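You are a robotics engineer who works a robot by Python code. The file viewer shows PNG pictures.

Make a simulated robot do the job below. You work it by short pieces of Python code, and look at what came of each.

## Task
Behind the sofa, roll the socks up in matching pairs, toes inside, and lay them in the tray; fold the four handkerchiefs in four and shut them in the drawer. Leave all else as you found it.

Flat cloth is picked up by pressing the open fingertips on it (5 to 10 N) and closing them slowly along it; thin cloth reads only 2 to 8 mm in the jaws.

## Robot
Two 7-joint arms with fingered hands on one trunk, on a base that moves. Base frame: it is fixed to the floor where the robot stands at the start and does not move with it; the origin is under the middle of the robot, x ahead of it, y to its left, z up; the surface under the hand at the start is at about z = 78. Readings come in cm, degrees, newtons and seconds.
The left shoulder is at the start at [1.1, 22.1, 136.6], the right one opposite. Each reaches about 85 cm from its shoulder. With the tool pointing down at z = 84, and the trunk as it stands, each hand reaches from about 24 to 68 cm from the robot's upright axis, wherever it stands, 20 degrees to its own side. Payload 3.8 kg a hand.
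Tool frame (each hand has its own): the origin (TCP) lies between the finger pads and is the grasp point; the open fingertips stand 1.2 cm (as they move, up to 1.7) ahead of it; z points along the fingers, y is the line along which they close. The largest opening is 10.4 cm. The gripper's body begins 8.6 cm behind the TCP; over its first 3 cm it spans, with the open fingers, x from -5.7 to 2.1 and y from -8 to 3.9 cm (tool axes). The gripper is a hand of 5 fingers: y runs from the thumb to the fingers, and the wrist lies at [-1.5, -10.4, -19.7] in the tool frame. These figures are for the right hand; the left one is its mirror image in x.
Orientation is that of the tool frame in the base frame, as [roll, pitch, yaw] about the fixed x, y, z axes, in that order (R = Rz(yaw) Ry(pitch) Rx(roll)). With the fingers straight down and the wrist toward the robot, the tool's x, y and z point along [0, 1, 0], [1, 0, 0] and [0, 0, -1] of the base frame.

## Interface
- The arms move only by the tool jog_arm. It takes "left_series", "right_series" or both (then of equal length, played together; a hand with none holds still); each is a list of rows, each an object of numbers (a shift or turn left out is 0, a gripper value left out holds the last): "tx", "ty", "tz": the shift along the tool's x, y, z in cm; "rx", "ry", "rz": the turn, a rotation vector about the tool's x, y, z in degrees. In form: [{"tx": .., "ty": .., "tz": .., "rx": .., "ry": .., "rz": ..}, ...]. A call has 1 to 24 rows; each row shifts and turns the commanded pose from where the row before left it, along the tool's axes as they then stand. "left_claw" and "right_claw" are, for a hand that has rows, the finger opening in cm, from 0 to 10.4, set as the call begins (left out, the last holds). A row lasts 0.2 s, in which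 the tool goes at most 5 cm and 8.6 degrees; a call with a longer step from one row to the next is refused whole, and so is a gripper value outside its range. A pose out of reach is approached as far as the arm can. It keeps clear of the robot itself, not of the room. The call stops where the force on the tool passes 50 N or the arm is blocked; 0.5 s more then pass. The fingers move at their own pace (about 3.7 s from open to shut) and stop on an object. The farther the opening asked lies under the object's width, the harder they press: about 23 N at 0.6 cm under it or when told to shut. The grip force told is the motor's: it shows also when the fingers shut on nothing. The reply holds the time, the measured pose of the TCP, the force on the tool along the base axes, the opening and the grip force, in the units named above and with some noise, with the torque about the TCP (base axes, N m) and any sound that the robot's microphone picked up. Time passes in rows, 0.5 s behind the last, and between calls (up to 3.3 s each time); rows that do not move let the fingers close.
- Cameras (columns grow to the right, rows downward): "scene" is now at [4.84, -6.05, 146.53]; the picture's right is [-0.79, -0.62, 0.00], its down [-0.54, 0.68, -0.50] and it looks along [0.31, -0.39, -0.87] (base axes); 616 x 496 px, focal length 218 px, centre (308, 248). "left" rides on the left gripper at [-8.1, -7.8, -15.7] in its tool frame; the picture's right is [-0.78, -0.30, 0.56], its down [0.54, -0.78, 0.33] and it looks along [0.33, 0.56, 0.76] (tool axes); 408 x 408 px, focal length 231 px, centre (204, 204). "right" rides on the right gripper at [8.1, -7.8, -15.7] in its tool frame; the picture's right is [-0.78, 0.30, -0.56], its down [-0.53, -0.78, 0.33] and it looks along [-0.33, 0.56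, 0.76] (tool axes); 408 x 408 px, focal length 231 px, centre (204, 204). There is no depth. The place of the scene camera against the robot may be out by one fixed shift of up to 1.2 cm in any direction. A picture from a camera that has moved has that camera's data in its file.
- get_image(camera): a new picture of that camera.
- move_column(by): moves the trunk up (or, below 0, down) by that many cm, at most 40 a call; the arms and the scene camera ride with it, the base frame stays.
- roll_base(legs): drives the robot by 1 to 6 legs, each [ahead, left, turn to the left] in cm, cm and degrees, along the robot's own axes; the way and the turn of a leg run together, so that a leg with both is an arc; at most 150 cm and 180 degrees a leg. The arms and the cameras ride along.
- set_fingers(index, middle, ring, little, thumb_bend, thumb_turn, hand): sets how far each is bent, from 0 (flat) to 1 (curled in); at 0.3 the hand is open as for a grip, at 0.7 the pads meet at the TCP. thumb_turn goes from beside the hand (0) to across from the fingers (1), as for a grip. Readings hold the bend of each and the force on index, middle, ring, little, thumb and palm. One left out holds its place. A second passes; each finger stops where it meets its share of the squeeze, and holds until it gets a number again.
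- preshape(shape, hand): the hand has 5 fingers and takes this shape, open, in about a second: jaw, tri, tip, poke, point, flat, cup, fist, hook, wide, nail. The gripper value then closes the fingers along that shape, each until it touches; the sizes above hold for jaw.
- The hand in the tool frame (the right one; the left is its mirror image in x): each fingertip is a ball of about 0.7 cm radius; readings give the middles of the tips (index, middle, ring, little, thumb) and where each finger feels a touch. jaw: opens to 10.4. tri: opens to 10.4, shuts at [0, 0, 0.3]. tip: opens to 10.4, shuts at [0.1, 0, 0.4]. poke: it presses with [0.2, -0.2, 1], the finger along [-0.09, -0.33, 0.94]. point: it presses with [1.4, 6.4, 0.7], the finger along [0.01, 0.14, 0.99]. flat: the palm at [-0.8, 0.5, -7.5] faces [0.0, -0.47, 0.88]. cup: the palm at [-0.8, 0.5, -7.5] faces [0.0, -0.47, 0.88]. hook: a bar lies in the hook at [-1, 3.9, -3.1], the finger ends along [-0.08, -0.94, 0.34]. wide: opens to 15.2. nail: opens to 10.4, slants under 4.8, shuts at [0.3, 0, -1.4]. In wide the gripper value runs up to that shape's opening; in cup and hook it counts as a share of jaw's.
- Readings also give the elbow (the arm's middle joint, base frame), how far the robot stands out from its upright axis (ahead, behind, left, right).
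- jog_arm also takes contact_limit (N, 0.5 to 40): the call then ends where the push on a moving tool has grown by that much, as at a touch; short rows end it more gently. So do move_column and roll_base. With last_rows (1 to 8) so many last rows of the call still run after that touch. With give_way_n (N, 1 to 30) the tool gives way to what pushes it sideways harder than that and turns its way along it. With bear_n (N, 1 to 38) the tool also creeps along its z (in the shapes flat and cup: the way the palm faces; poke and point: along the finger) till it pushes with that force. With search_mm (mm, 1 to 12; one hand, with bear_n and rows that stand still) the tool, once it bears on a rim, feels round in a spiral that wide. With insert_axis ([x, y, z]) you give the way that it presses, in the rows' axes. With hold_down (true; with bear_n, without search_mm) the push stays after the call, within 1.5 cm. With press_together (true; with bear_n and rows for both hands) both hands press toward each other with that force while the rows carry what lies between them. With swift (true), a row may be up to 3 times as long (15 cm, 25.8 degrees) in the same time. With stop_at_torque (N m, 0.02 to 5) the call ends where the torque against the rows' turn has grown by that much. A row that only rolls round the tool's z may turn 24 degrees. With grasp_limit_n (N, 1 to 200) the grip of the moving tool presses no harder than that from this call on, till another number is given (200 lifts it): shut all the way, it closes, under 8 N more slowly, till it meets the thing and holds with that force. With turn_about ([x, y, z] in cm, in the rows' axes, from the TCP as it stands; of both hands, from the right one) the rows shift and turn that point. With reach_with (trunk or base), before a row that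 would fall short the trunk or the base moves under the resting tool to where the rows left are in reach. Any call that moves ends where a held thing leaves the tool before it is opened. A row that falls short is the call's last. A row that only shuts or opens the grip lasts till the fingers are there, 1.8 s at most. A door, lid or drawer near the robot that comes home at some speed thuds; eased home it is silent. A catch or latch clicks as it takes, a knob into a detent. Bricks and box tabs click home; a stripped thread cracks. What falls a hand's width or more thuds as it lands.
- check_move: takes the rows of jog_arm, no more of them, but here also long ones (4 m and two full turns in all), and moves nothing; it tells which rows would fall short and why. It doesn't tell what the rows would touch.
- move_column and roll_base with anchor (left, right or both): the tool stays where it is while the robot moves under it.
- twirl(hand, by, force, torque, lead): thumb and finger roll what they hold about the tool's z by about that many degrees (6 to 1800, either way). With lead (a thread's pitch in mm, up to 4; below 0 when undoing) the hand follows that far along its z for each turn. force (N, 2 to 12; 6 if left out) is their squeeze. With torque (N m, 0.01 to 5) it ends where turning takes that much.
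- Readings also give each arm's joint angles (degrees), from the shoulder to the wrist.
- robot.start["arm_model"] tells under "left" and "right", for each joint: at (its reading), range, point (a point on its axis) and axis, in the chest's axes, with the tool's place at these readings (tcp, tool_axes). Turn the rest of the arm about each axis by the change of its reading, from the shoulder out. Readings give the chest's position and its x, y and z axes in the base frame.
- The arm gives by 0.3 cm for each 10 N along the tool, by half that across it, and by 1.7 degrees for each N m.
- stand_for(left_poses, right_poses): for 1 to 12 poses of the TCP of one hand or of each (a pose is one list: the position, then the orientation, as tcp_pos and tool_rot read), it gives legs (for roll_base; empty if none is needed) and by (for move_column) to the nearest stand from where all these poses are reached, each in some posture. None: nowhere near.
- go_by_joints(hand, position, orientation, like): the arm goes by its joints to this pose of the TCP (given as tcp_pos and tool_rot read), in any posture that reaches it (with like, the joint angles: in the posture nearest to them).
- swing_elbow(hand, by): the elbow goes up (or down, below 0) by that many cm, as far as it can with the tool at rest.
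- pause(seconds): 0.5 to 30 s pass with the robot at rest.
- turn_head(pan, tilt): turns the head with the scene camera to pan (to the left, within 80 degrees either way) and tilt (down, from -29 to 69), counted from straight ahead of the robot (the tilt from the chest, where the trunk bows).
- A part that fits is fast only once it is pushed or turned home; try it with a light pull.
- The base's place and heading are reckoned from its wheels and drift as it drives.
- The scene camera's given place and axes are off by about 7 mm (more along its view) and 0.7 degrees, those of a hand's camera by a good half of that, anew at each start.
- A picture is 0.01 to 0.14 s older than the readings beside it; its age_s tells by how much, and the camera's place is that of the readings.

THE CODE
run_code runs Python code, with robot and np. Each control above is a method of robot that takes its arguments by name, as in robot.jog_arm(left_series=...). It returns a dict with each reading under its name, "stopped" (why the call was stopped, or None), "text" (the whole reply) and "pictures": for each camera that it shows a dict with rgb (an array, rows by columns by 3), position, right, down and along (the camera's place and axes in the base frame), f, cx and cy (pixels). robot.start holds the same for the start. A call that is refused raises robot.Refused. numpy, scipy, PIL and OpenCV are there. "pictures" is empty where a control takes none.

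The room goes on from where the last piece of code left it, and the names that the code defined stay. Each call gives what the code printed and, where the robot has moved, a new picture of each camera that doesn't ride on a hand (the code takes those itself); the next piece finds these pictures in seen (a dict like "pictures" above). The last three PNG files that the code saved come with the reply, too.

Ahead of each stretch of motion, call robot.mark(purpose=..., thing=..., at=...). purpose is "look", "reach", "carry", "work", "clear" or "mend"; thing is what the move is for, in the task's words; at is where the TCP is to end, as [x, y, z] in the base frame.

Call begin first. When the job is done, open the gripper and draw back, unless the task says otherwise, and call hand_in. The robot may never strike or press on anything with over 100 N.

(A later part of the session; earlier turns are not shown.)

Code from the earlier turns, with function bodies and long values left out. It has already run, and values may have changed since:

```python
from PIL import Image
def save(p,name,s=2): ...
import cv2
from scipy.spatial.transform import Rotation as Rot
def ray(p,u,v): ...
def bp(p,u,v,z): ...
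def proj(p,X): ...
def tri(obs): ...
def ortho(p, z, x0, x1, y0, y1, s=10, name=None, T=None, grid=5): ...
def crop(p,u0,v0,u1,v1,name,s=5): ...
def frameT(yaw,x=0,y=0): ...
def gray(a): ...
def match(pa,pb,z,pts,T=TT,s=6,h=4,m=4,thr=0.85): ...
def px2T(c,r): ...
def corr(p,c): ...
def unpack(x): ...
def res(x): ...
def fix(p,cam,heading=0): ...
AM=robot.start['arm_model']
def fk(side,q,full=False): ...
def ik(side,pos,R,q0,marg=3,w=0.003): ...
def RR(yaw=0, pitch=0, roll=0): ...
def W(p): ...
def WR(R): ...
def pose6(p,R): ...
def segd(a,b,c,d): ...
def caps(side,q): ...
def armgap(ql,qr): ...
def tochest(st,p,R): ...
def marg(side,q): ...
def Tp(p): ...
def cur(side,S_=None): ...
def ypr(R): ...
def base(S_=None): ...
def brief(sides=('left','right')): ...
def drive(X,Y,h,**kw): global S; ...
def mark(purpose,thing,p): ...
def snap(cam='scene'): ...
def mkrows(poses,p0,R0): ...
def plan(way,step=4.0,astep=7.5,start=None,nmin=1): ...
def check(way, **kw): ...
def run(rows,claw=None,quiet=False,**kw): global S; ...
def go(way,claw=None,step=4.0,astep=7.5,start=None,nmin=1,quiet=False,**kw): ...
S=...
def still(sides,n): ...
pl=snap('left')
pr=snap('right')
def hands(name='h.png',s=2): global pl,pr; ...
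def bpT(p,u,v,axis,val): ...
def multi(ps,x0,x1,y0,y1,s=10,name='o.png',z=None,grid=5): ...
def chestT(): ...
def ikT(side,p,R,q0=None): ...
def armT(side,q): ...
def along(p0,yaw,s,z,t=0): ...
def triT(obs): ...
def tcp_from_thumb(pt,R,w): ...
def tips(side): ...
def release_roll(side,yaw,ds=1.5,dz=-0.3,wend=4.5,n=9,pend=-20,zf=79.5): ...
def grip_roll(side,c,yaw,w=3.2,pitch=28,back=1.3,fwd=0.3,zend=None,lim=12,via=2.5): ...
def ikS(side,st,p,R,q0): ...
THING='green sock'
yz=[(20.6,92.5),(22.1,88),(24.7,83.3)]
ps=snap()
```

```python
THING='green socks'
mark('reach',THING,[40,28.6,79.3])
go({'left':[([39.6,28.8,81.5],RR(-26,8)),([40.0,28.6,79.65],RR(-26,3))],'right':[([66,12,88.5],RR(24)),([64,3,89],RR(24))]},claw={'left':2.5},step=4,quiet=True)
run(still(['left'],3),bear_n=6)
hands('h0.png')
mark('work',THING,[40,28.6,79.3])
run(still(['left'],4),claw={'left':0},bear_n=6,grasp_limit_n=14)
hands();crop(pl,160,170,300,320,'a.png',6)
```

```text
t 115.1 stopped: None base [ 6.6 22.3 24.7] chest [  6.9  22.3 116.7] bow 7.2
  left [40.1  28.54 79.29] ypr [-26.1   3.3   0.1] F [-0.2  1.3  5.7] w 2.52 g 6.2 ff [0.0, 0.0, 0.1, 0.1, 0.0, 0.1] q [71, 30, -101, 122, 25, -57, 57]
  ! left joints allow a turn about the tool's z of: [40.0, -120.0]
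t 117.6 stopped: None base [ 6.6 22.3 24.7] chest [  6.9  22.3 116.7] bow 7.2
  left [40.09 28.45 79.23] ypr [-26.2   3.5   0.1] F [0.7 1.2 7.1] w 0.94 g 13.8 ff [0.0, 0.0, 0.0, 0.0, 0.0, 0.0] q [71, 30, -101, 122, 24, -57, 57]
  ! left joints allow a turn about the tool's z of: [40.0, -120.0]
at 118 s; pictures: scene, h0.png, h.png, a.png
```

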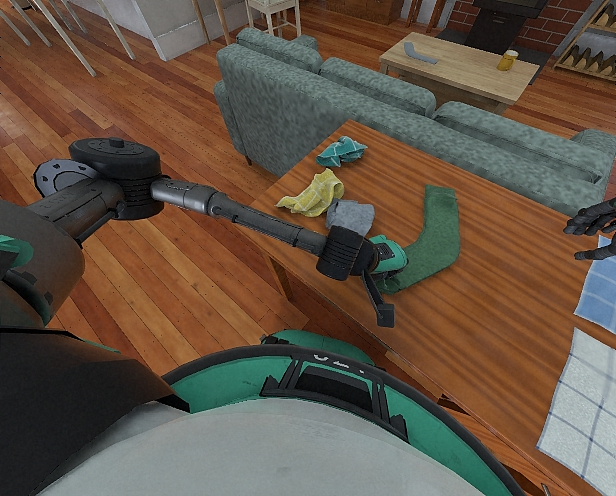

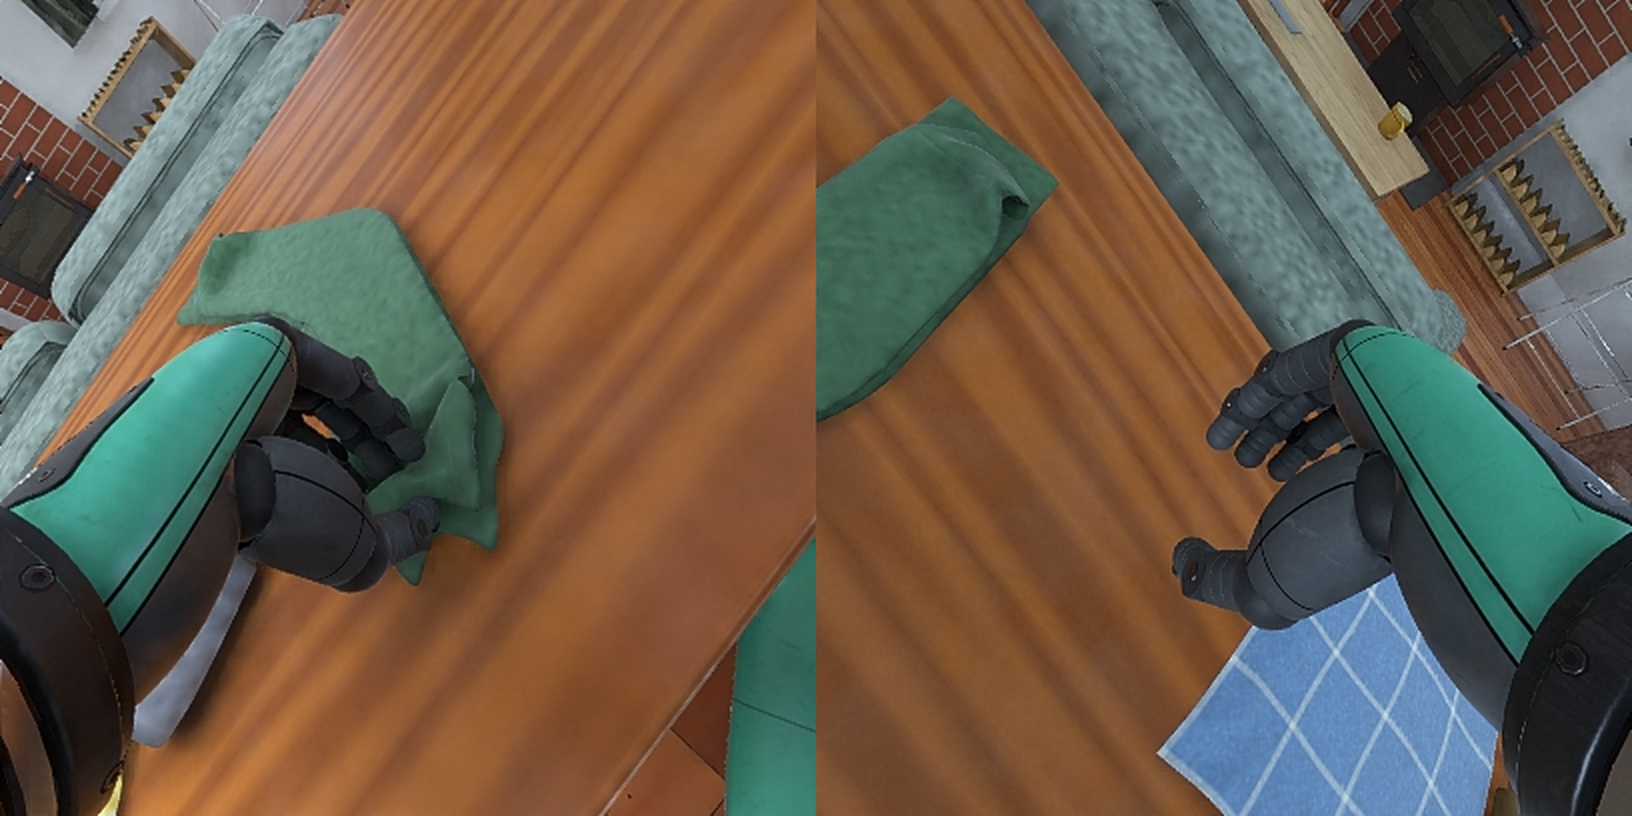

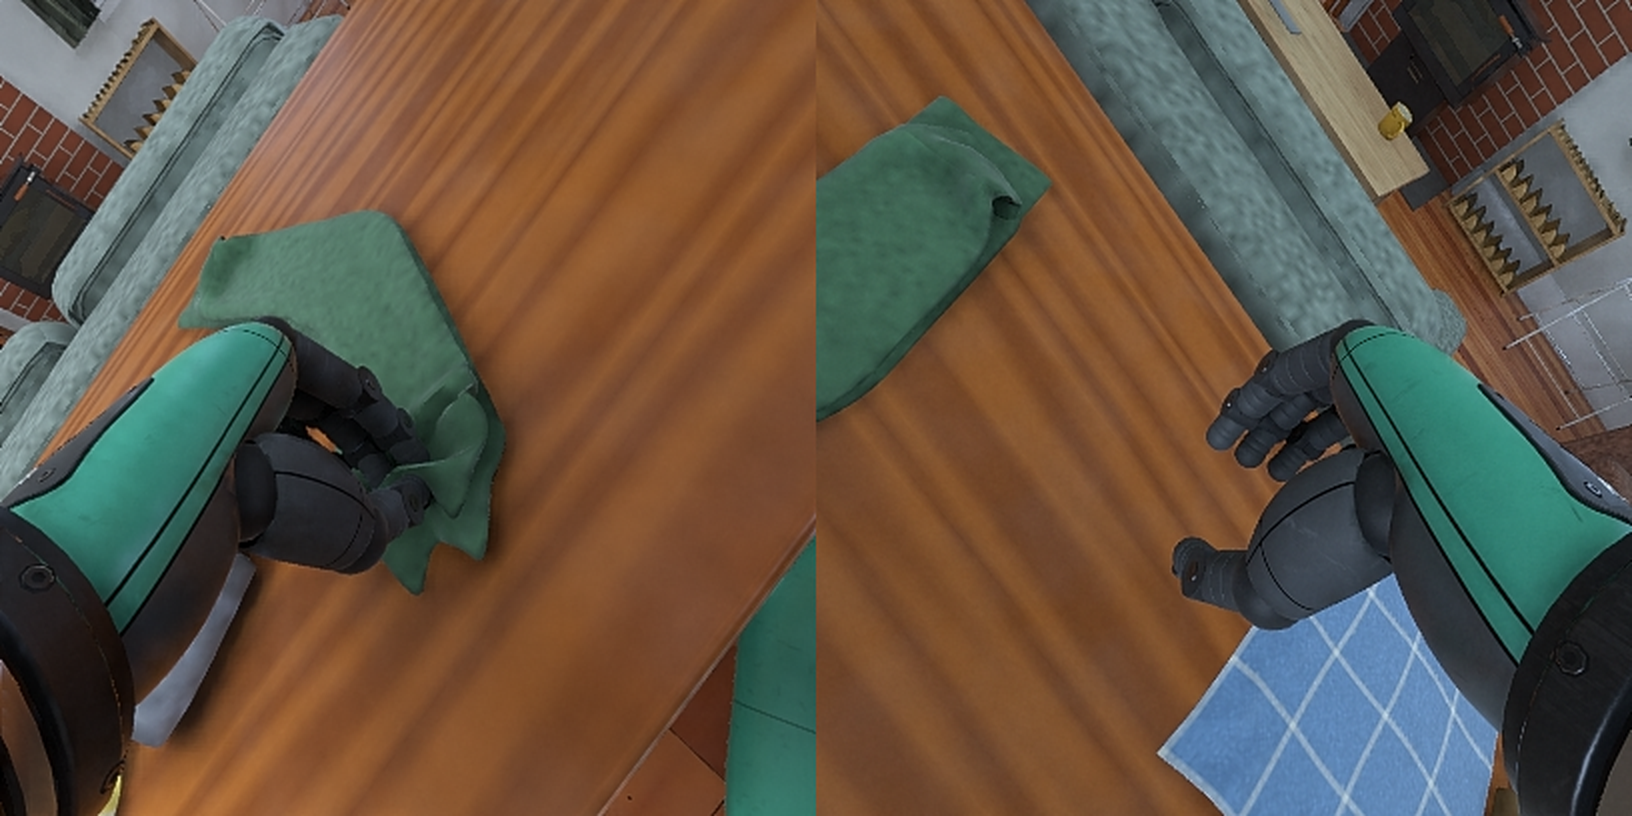

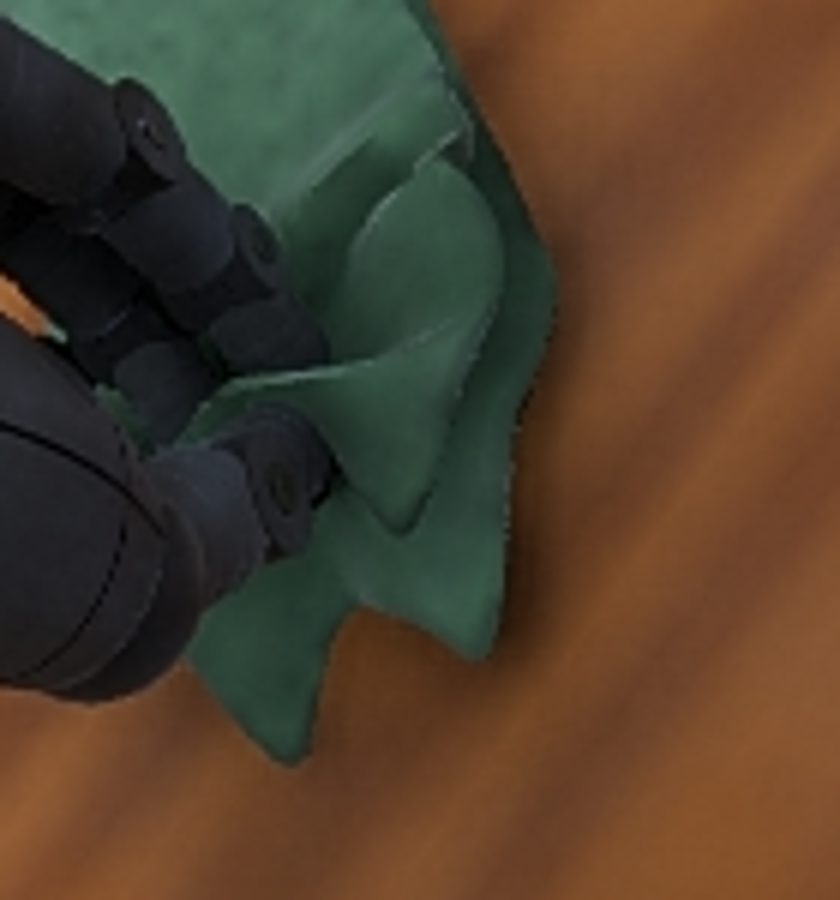

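```python
run(still(['left'],3),claw={'left':0},bear_n=8,grasp_limit_n=200)
print(S['left_fingertips'])
hands('h0.png')
p0=cur('left')[0]
go({'left':[(along(p0,-26,0.3,81.6),RR(-26,-14))]},step=1.5)
hands();crop(pl,160,170,300,320,'a.png',6)
```

```text
t 118.6 stopped: None base [ 6.6 22.3 24.7] chest [  6.9  22.3 116.7] bow 7.1
  left [40.02 28.38 79.24] ypr [-26.3   3.5   0. ] F [-0.4 -0.   7.2] w 0.68 g 23.0 ff [0.0, 0.1, 0.0, 0.0, 0.1, 0.1] q [71, 30, -101, 122, 24, -57, 57]
  ! left joints allow a turn about the tool's z of: [40.0, -120.0]
[[-0.45, 1.25, 0.34], [1.16, 0.73, 0.34], [2.73, 0.59, -0.02], [4.28, 0.81, -1.22], [-0.03, -0.3, 0.03]]
t 119.7 stopped: None base [ 6.6 22.3 24.7] chest [  7.   22.3 116.7] bow 7.2
  left [40.35 28.33 81.18] ypr [-25.7 -14.5   0.2] F [ 0.3 -0.1  0. ] w 0.65 g 23.2 ff [0.1, 0.1, 0.0, 0.0, 0.1, 0.0] q [78, 19, -97, 113, 52, -70, 48]
  ! left joints allow a turn about the tool's z of: [160.0, -130.0]
at 120 s; pictures: scene, h0.png, h.png, a.png
```

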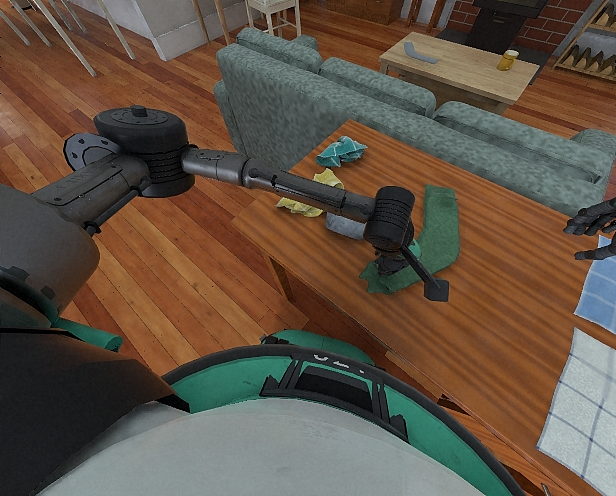

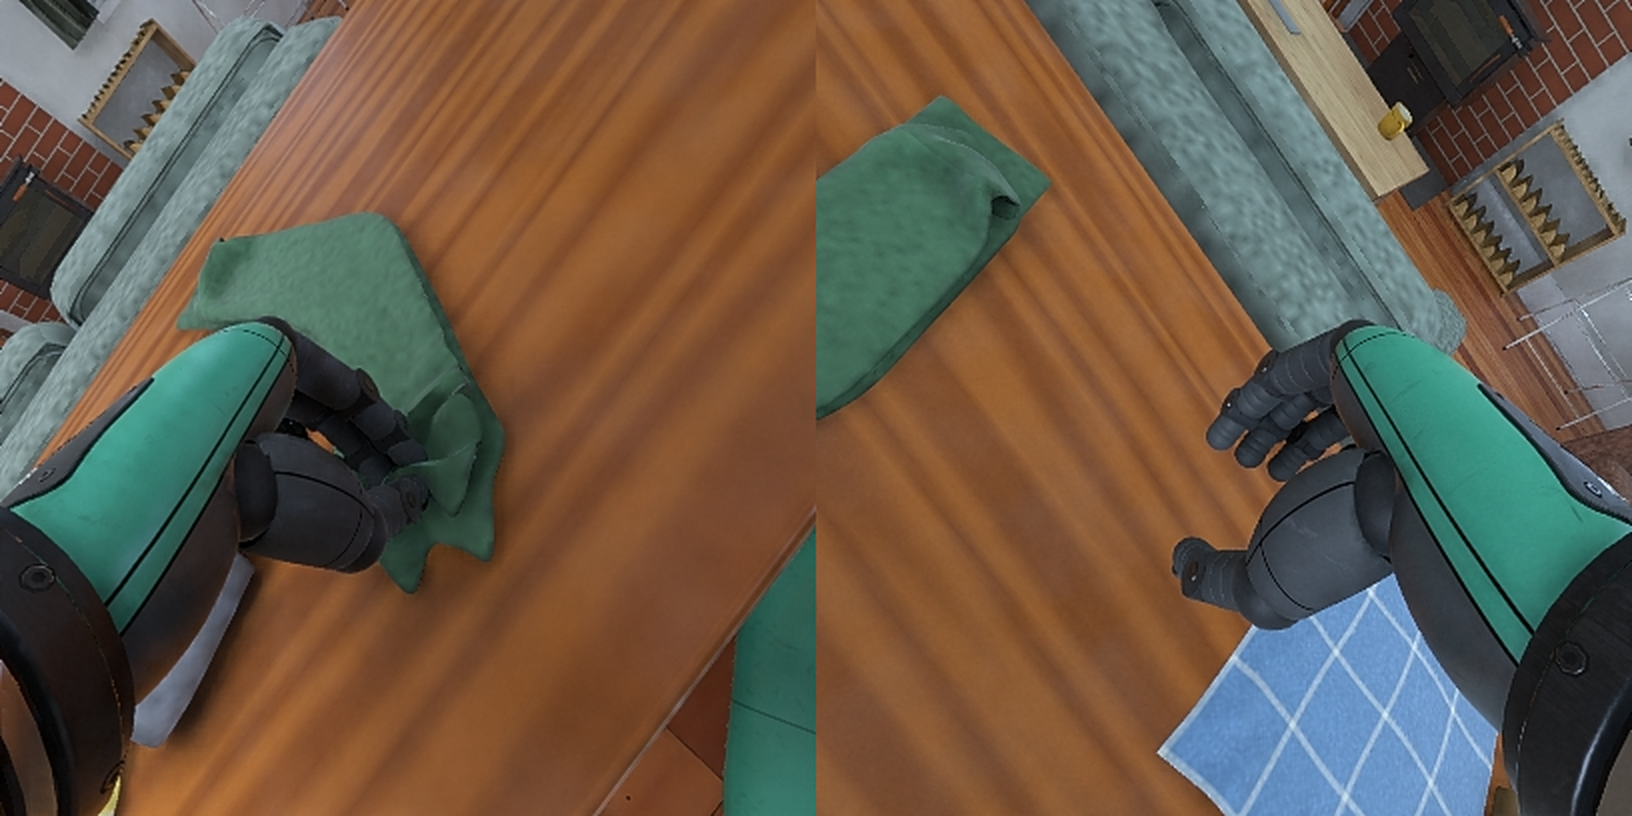

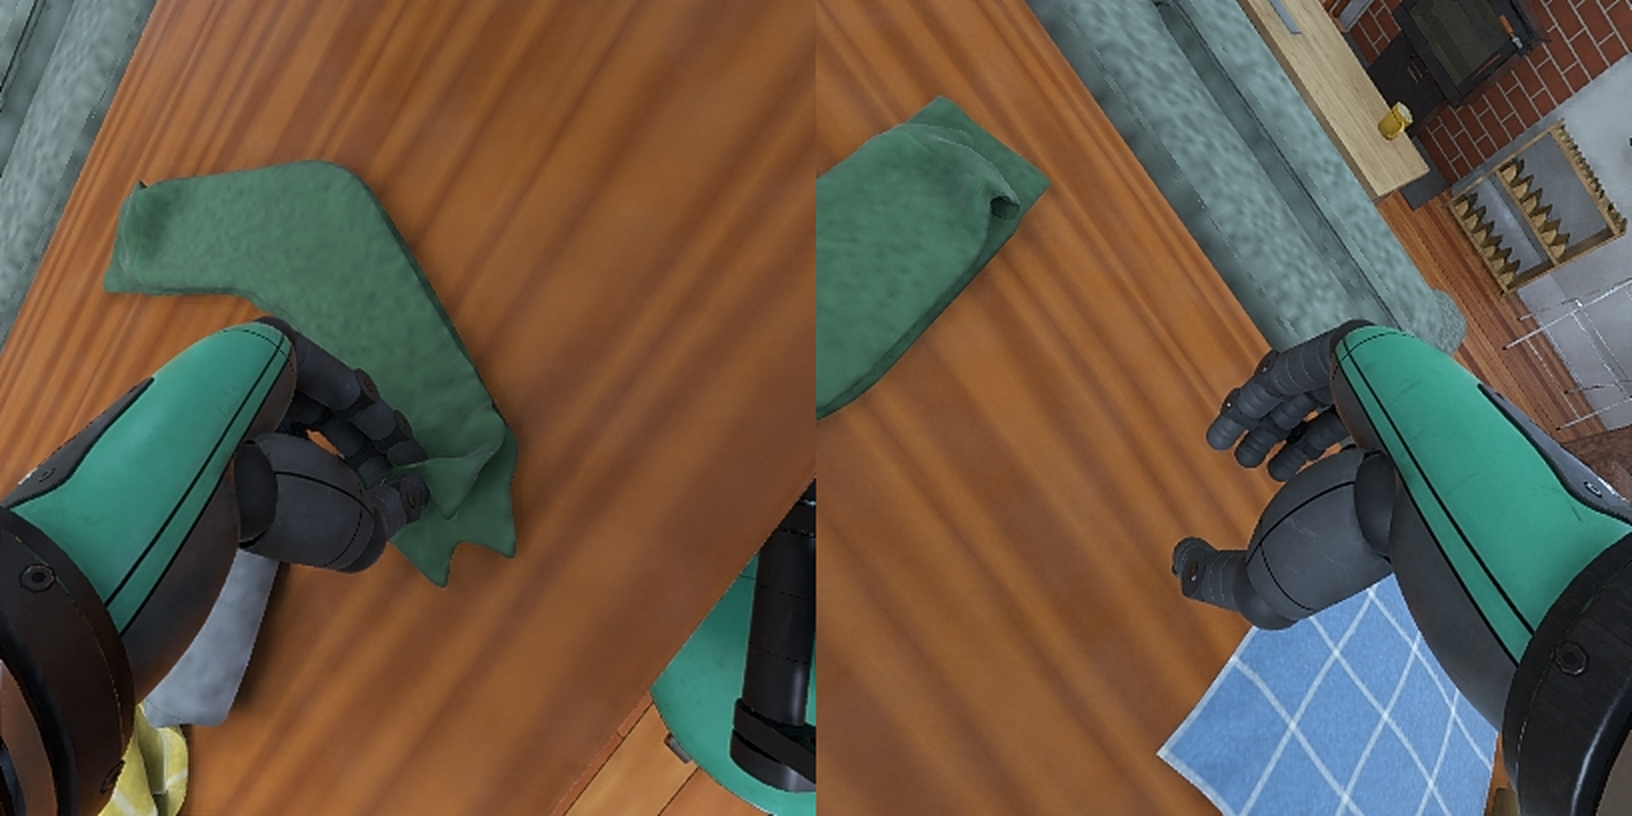

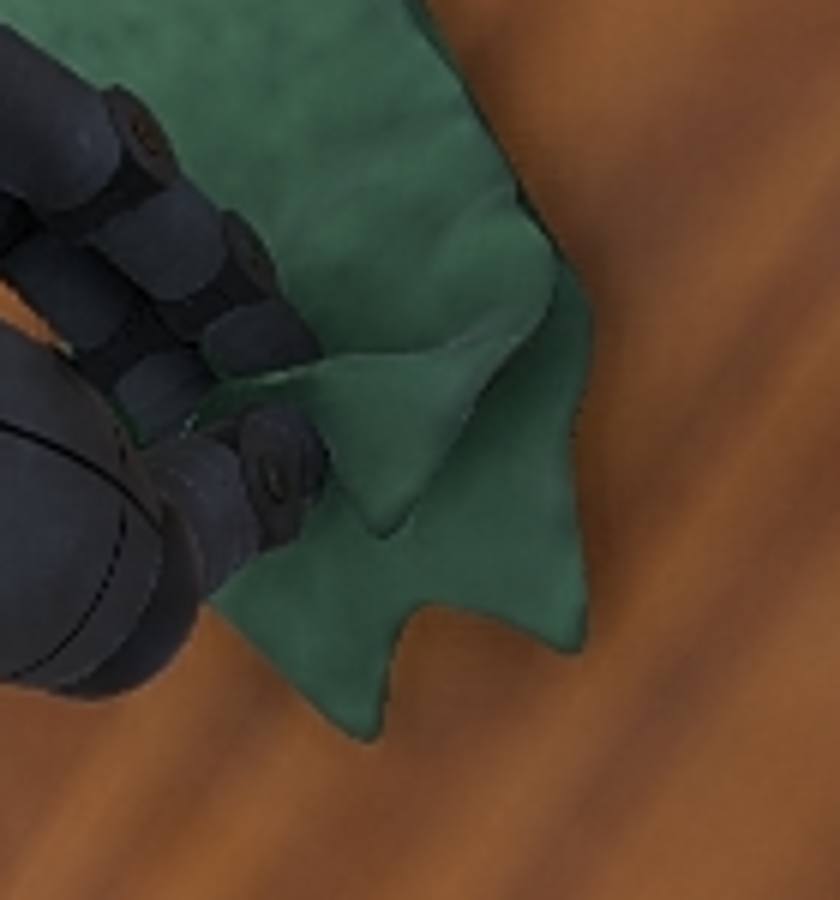

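```python
way={'left':[(along(p0,-26,2.8,82.5),RR(-26,-32)),(along(p0,-26,6.2,81.0),RR(-26,-42))]}
check(way)
mark('work',THING,way['left'][-1][0])
go(way,step=2)
hands('h0.png')
p1=cur('left')[0]
mark('clear',THING,along(p1,-26,-4,85))
release_roll('left',-26,ds=0.5,dz=0.3,wend=2.6,n=6,pend=-24,zf=80.2)
go({'left':[(along(p1,-26,1.2,84),RR(-26,-14)),(along(p1,-26,-4,85),RR(-26,0))]},step=2.5)
hands();crop(pl,160,170,300,320,'a.png',6)
```

```text
check: every row is in reach
left fingertips at the last pose, as now bent (base frame): [[51.6, 8.0, 79.9], [52.6, 9.3, 80.3], [53.8, 10.4, 80.6], [55.6, 10.8, 81.4], [51.4, 9.0, 81.2]]
t 122.0 stopped: None base [ 6.6 22.3 24.7] chest [  6.9  22.3 116.7] bow 7.2
  left [45.51 25.67 81.04] ypr [-26.2 -41.8  -0.4] F [0.4 0.1 0.3] w 0.63 g 23.2 ff [0.0, 0.0, 0.1, 0.0, 0.0, 0.1] q [80, -9, -93, 67, 77, -87, 26]
  ! left joints allow a turn about the tool's z of: [50.0, -50.0]
t 125.3 stopped: None base [ 6.6 22.3 24.7] chest [  7.   22.3 116.7] bow 7.2
  left [47.61 24.62 81.13] ypr [-26.  -18.8   0.1] F [0.5 0.2 0.3] w 2.41 g 0.1 ff [0.1, 0.0, 0.0, 0.0, 0.0, 0.0] q [77, 4, -92, 88, 59, -72, 37]
  ! left joints allow a turn about the tool's z of: [90.0, -80.0]
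t 126.6 stopped: None base [ 6.6 22.3 24.7] chest [  6.9  22.3 116.7] bow 7.1
  left [41.85 27.49 85.06] ypr [-25.9  -0.2  -0.2] F [0.2 0.3 0. ] w 2.41 g 0.0 ff [0.0, 0.0, 0.0, 0.1, 0.0, 0.0] q [76, 25, -93, 121, 39, -65, 52]
  ! left joints allow a turn about the tool's z of: [210.0, -120.0]
at 127 s; pictures: scene, h0.png, h.png, a.png
```

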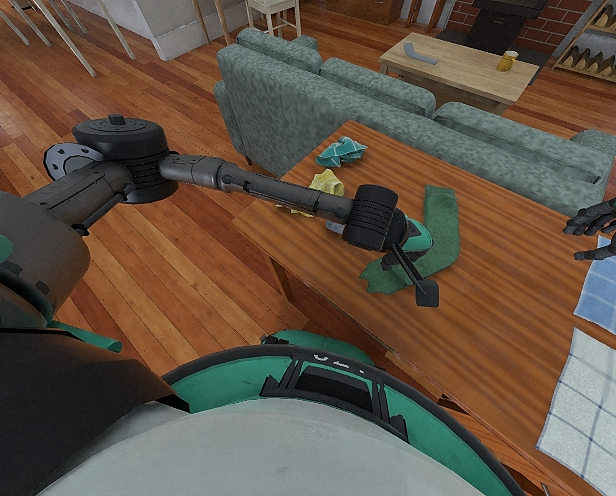

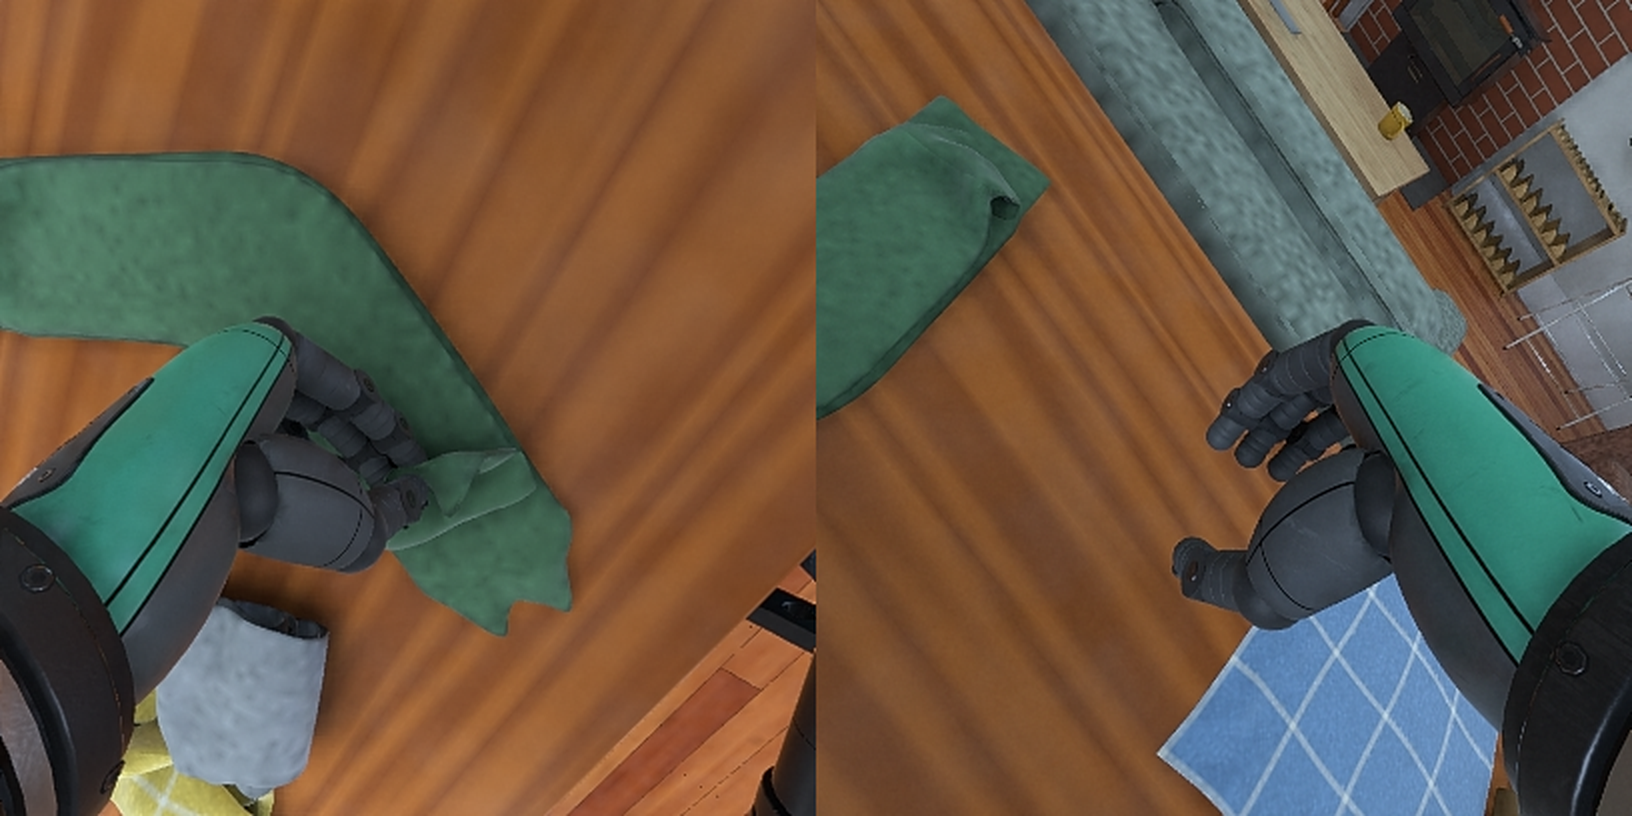

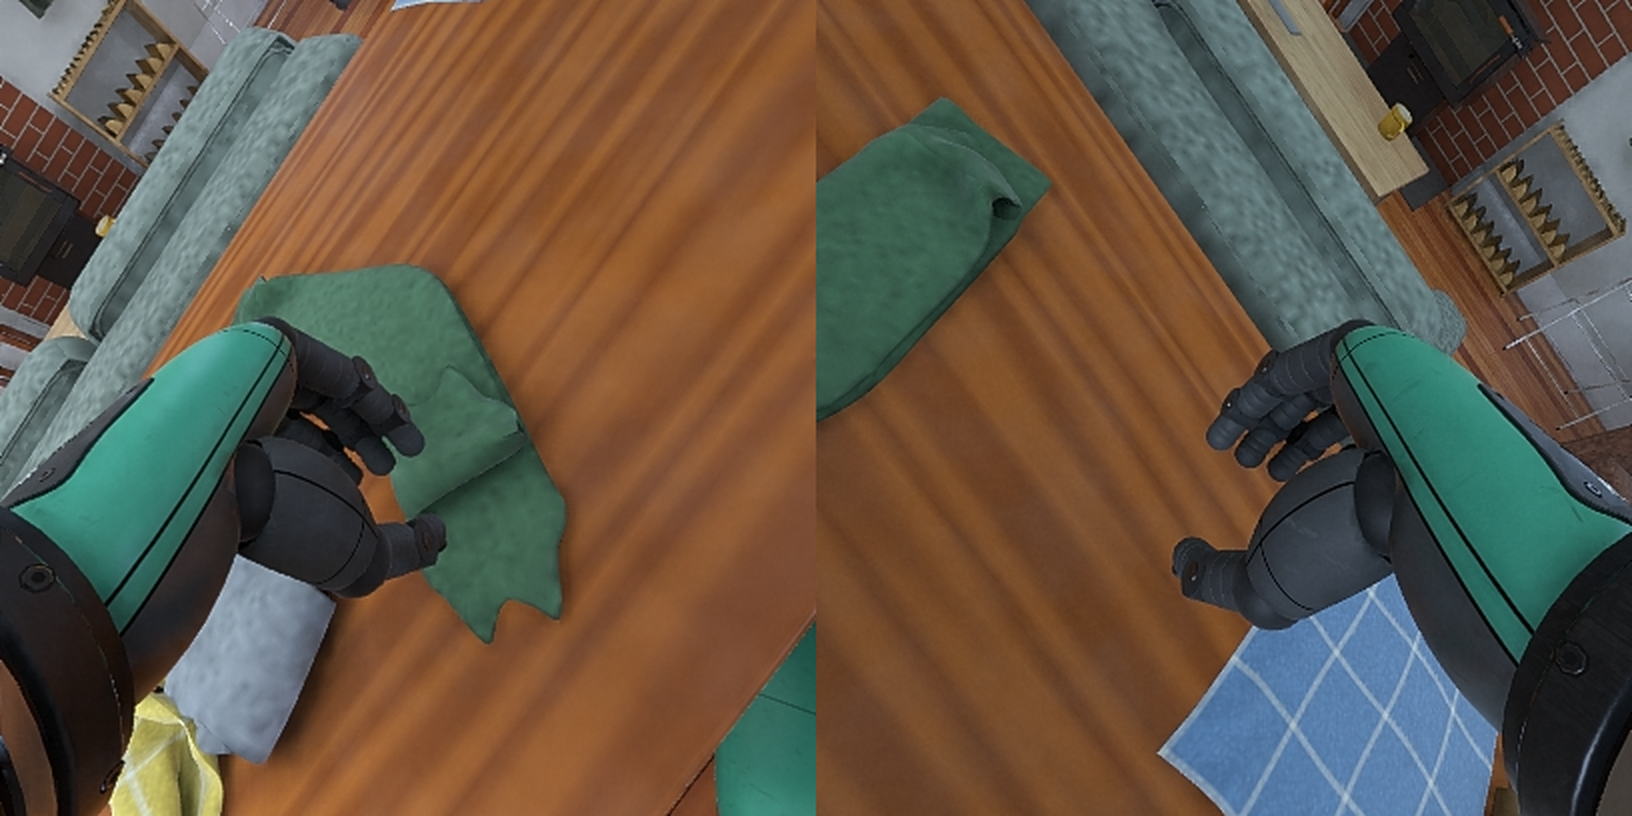

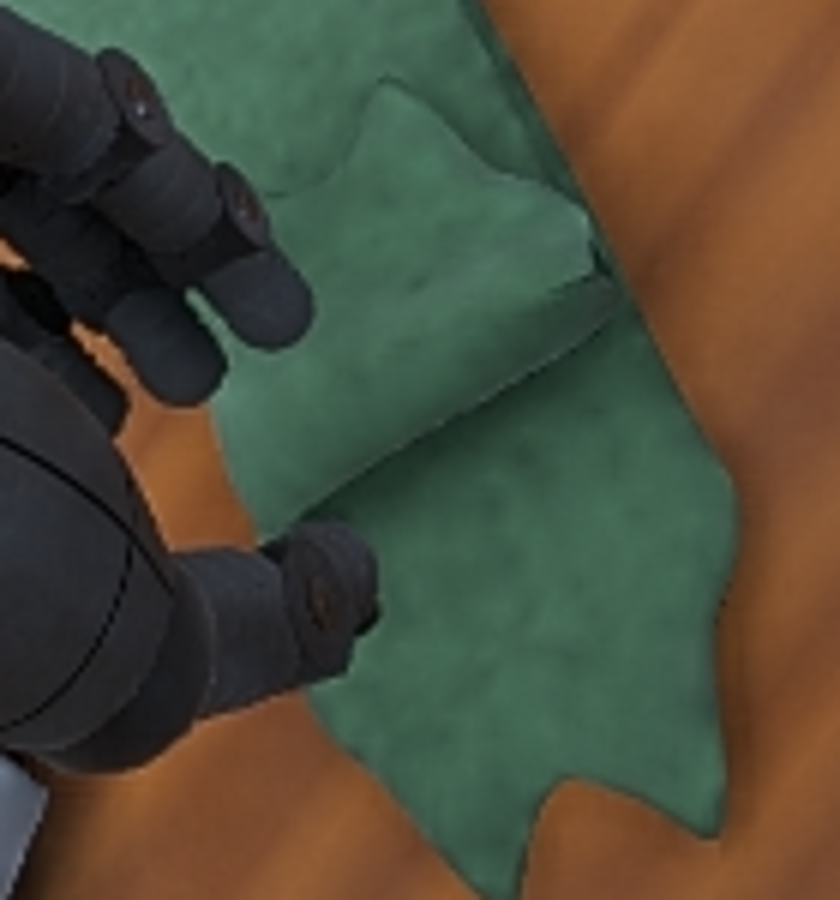

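```python
ps=snap();multi([pl,ps],32,56,16,40,s=28,z=78.1)
```

```text
at 127 s; pictures: o.png
```

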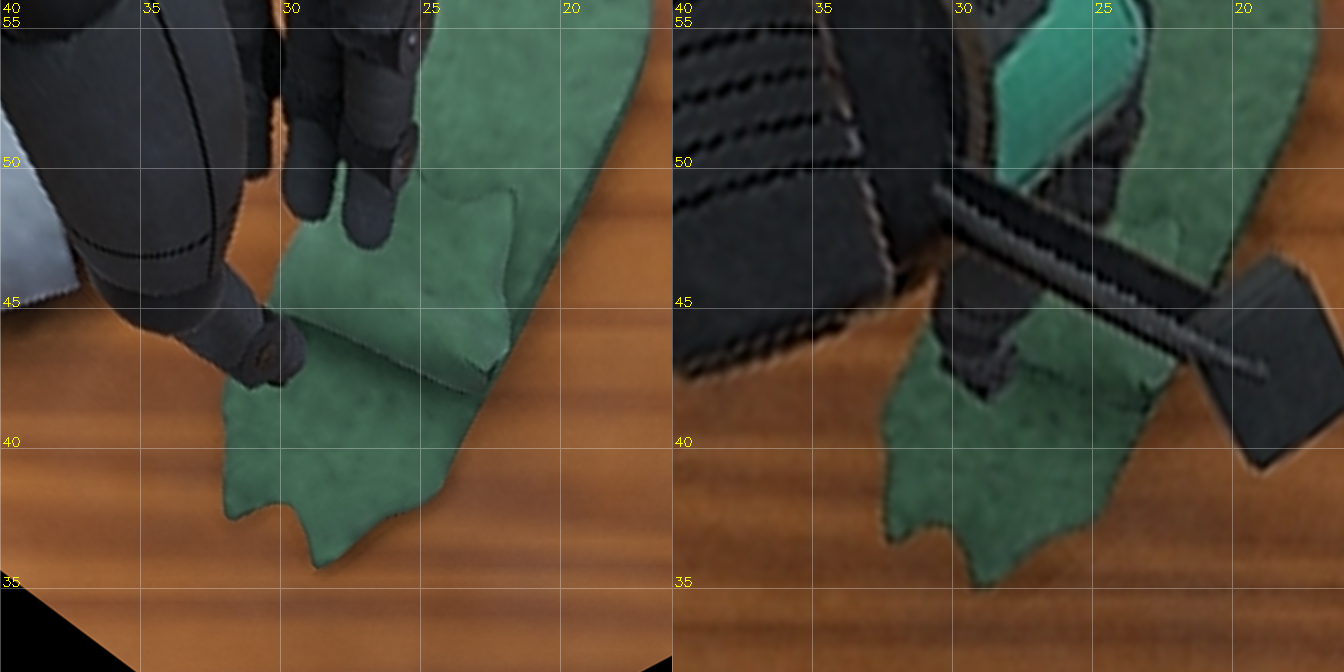

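```python
def lim(side,q):
    rg=np.array(AM[side]['range']);m=np.minimum(q-rg[:,0],rg[:,1]-q);return f"{m.min():.0f}j{m.argmin()+1}"
seq=[([39.4,29,79],RR(-26,0)),([47,25,81],RR(-26,-45)),([44,26.5,80],RR(-26,26)),([52,23,82],RR(-26,-42)),([49,24,80],RR(-26,26)),([58,22,82],RR(-10,-40)),([54,21,80],RR(-10,26)),([64,24,82],RR(24,-35)),([60,23,80],RR(20,26)),([70,27,83],RR(24,-30))]
for st in [(6.6,22.3,0),(6.6,14,0),(6.6,14,8),(6.6,18,0),(6.6,10,8),(4,16,-8)]:
    o=[];q=S['left_joint angles']
    for p,R in seq:
        q,e=ikS('left',st,p,R,S['left_joint angles']);o.append(f"{e:.1f}/{lim('left',q)}")
    print(st,o)
```

```text
(6.6, 22.3, 0) ['0.0/6j4', '0.0/23j6', '0.0/11j4', '0.0/24j6', '0.0/20j4', '0.0/26j6', '0.0/31j4', '0.0/29j2', '0.0/20j6', '0.1/13j4']
(6.6, 14, 0) ['0.0/3j4', '0.0/25j6', '0.0/8j4', '0.0/25j6', '0.0/16j4', '0.0/26j6', '0.0/24j4', '0.0/30j6', '0.0/25j6', '0.0/34j4']
(6.6, 14, 8) ['0.0/8j4', '0.0/23j6', '0.0/13j4', '0.0/24j6', '0.0/21j4', '0.0/26j6', '0.0/29j4', '0.0/26j2', '0.0/29j6', '1.0/9j4']
(6.6, 18, 0) ['0.0/4j4', '0.0/24j6', '0.0/9j4', '0.0/24j6', '0.0/17j4', '0.0/26j6', '0.0/27j4', '0.0/29j6', '0.0/22j6', '0.0/27j2']
(6.6, 10, 8) ['0.0/8j4', '0.0/24j6', '0.0/13j4', '0.0/25j6', '0.0/20j4', '0.0/26j6', '0.0/27j4', '0.0/31j6', '0.0/32j6', '0.8/9j4']
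(4, 16, -8) ['0.1/3j4', '0.0/26j6', '0.0/8j4', '0.0/26j6', '0.0/15j4', '0.0/27j6', '0.0/24j4', '0.0/30j6', '0.0/23j6', '0.0/34j6']
at 127 s; pictures: none, as the robot has not moved
```

```python
mark('reach',THING,[39.4,29,79.1])
S=robot.roll_base(legs=[[0,0,-21]],anchor='left');brief()
pl=snap('left');ps=snap();multi([pl,ps],32,56,16,40,s=28,z=78.1)
```

```text
t 130.1 stopped: None base [ 5.9 21.8  3.6] chest [  7.   22.1 116.7] bow 7.2
  left [41.91 27.22 85.02] ypr [-26.6  -0.5   0. ] F [ 0.5 -0.1  0. ] w 2.41 g 0.0 ff [0.0, 0.1, 0.0, 0.0, 0.0, 0.0] q [72, 49, -91, 136, 32, -70, 64]
  right [ 53.09 -16.74  88.96] ypr [2.7 0.1 0.2] F [ 0.  -0.3 -0.3] w 4.16 g 0.0 ff [0.0, 0.0, 0.1, 0.0, 0.0, 0.0] q [-22, 65, 28, 119, 58, -62, 19]
at 130 s; pictures: scene, o.png
```

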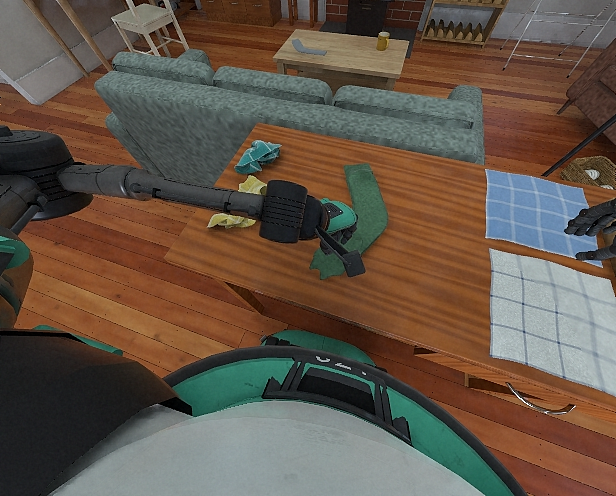

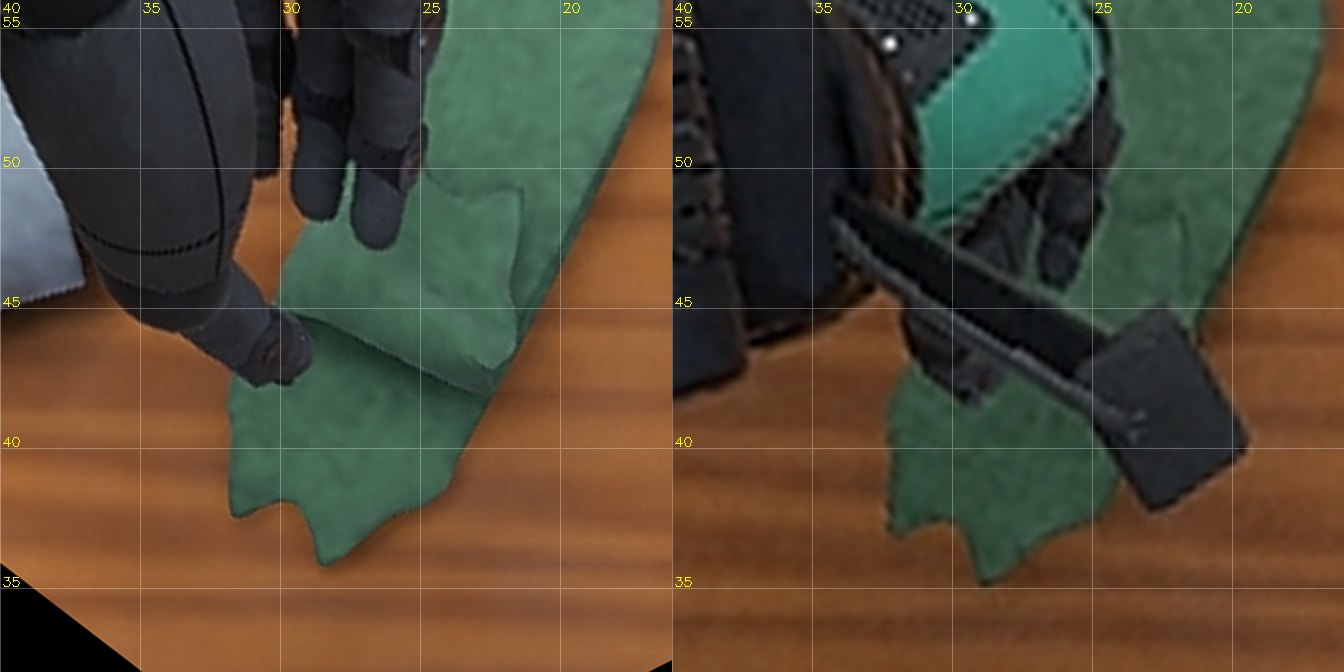

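```python
def tipsW(side):
    R=Rot.from_euler('xyz',S[side+'_tool_rot'],degrees=True).as_matrix();return np.array(S[side+'_fingertips'])@R.T+S[side+'_tcp_pos']
ims=[]
for side in ('left','right'):
    raw=robot.get_image(camera=side)['pictures'][side];q=fix(raw,side)
    s=7;u0,v0=(150,190) if side=='left' else (160,190)
    im=cv2.resize(raw['rgb'].astype('uint8')[v0:v0+120,u0:u0+100],None,fx=s,fy=s,interpolation=cv2.INTER_CUBIC)
    im=np.clip(im.astype(float)*1.6,0,255).astype('uint8')
    for P,col in ((raw,(255,255,0)),(q,(255,0,255))):
        for t in tipsW(side):
            uv=proj(P,t);r=0.7*P['f']/((t-P['position'])@P['along'])
            cv2.circle(im,(int((uv[0]-u0)*s),int((uv[1]-v0)*s)),int(r*s),col,1)
    ims.append(im)
Image.fromarray(np.hstack(ims)).save('a.png')
```

```text
at 130 s; pictures: a.png
```

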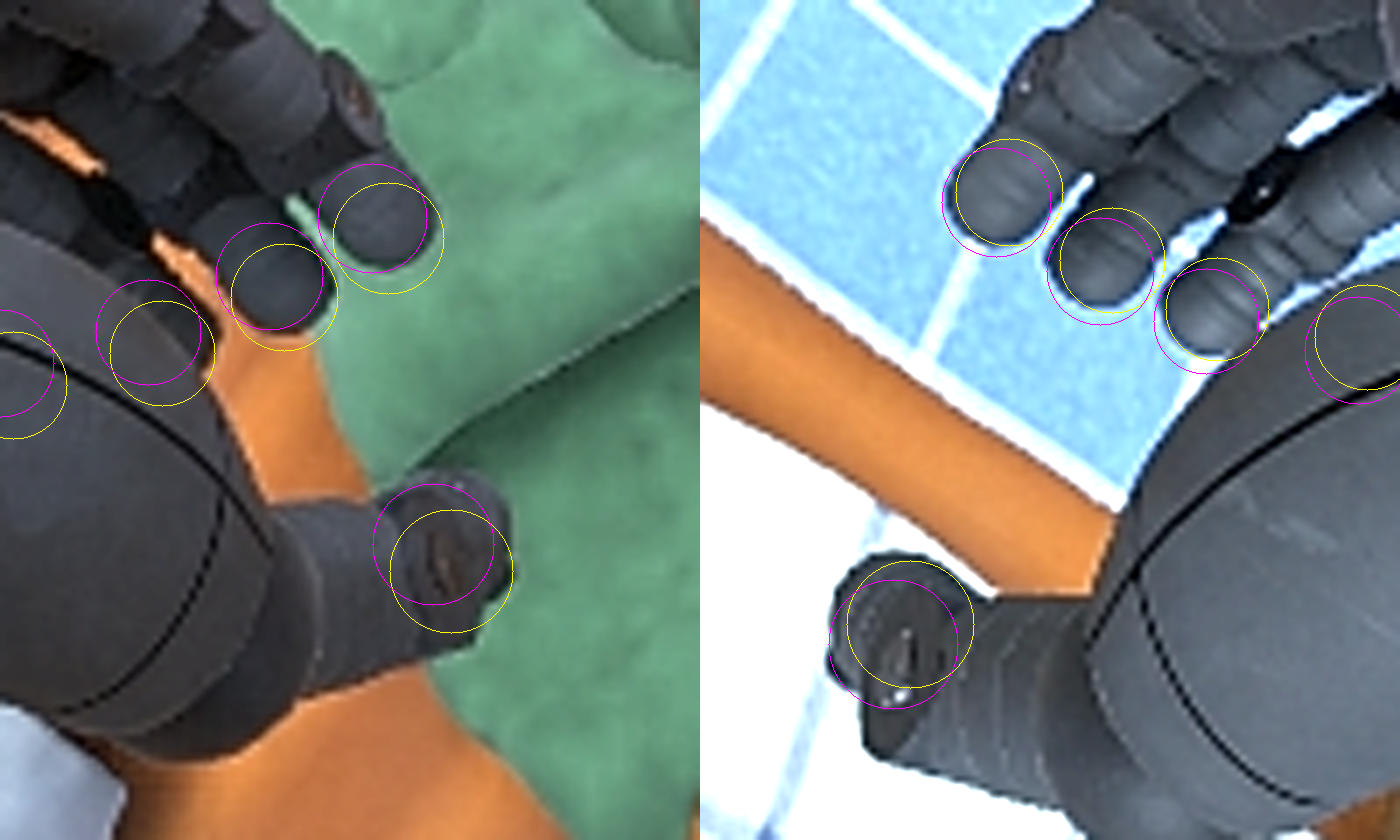

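```python
mark('reach',THING,[39.9,28.6,79.1])
go({'left':[([40.1,28.5,82],RR(-26)),([39.85,28.6,79.45],RR(-26))]},step=2.5,quiet=True)
run(still(['left'],3),bear_n=7)
hands('h0.png')
mark('work',THING,[39.9,28.6,79.1])
run(still(['left'],5),claw={'left':0},bear_n=7)
hands('h1.png')
p0=cur('left')[0]
go({'left':[(along(p0,-26,0.8,81.8),RR(-26,-12)),(along(p0,-26,2.5,83),RR(-26,-28))]},step=2)
hands();crop(pl,160,170,300,320,'a.png',6)
```

```text
t 131.8 stopped: None base [ 5.9 21.8  3.6] chest [  6.9  22.1 116.7] bow 7.1
  left [39.86 28.57 79.21] ypr [-26.2   0.3  -0.1] F [-0.   0.4  6.4] w 2.43 g 0.0 ff [0.0, 0.0, 0.0, 0.0, 0.0, 0.0] q [64, 52, -96, 135, 18, -65, 67]
  ! left joints allow a turn about the tool's z of: [240.0, -60.0]
t 134.5 stopped: None base [ 5.9 21.8  3.6] chest [  6.9  22.1 116.7] bow 7.1
  left [39.84 28.46 79.25] ypr [-26.3   0.2  -0.3] F [-0.3 -0.6  6.7] w 0.0 g 23.1 ff [0.0, 0.0, 0.0, 0.0, 0.0, 0.1] q [64, 52, -96, 135, 18, -65, 67]
  ! left joints allow a turn about the tool's z of: [240.0, -60.0]
t 135.8 stopped: None base [ 5.9 21.8  3.6] chest [  7.   22.  116.7] bow 7.2
  left [42.07 27.49 82.65] ypr [-25.4 -28.5   0.3] F [ 0.5 -0.   0. ] w 0.0 g 22.9 ff [0.0, 0.0, 0.1, 0.0, 0.0, 0.1] q [75, 34, -87, 115, 63, -84, 51]
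  ! left joints allow a turn about the tool's z of: [190.0, -150.0]
at 137 s; pictures: scene, h1.png, h.png, a.png
```

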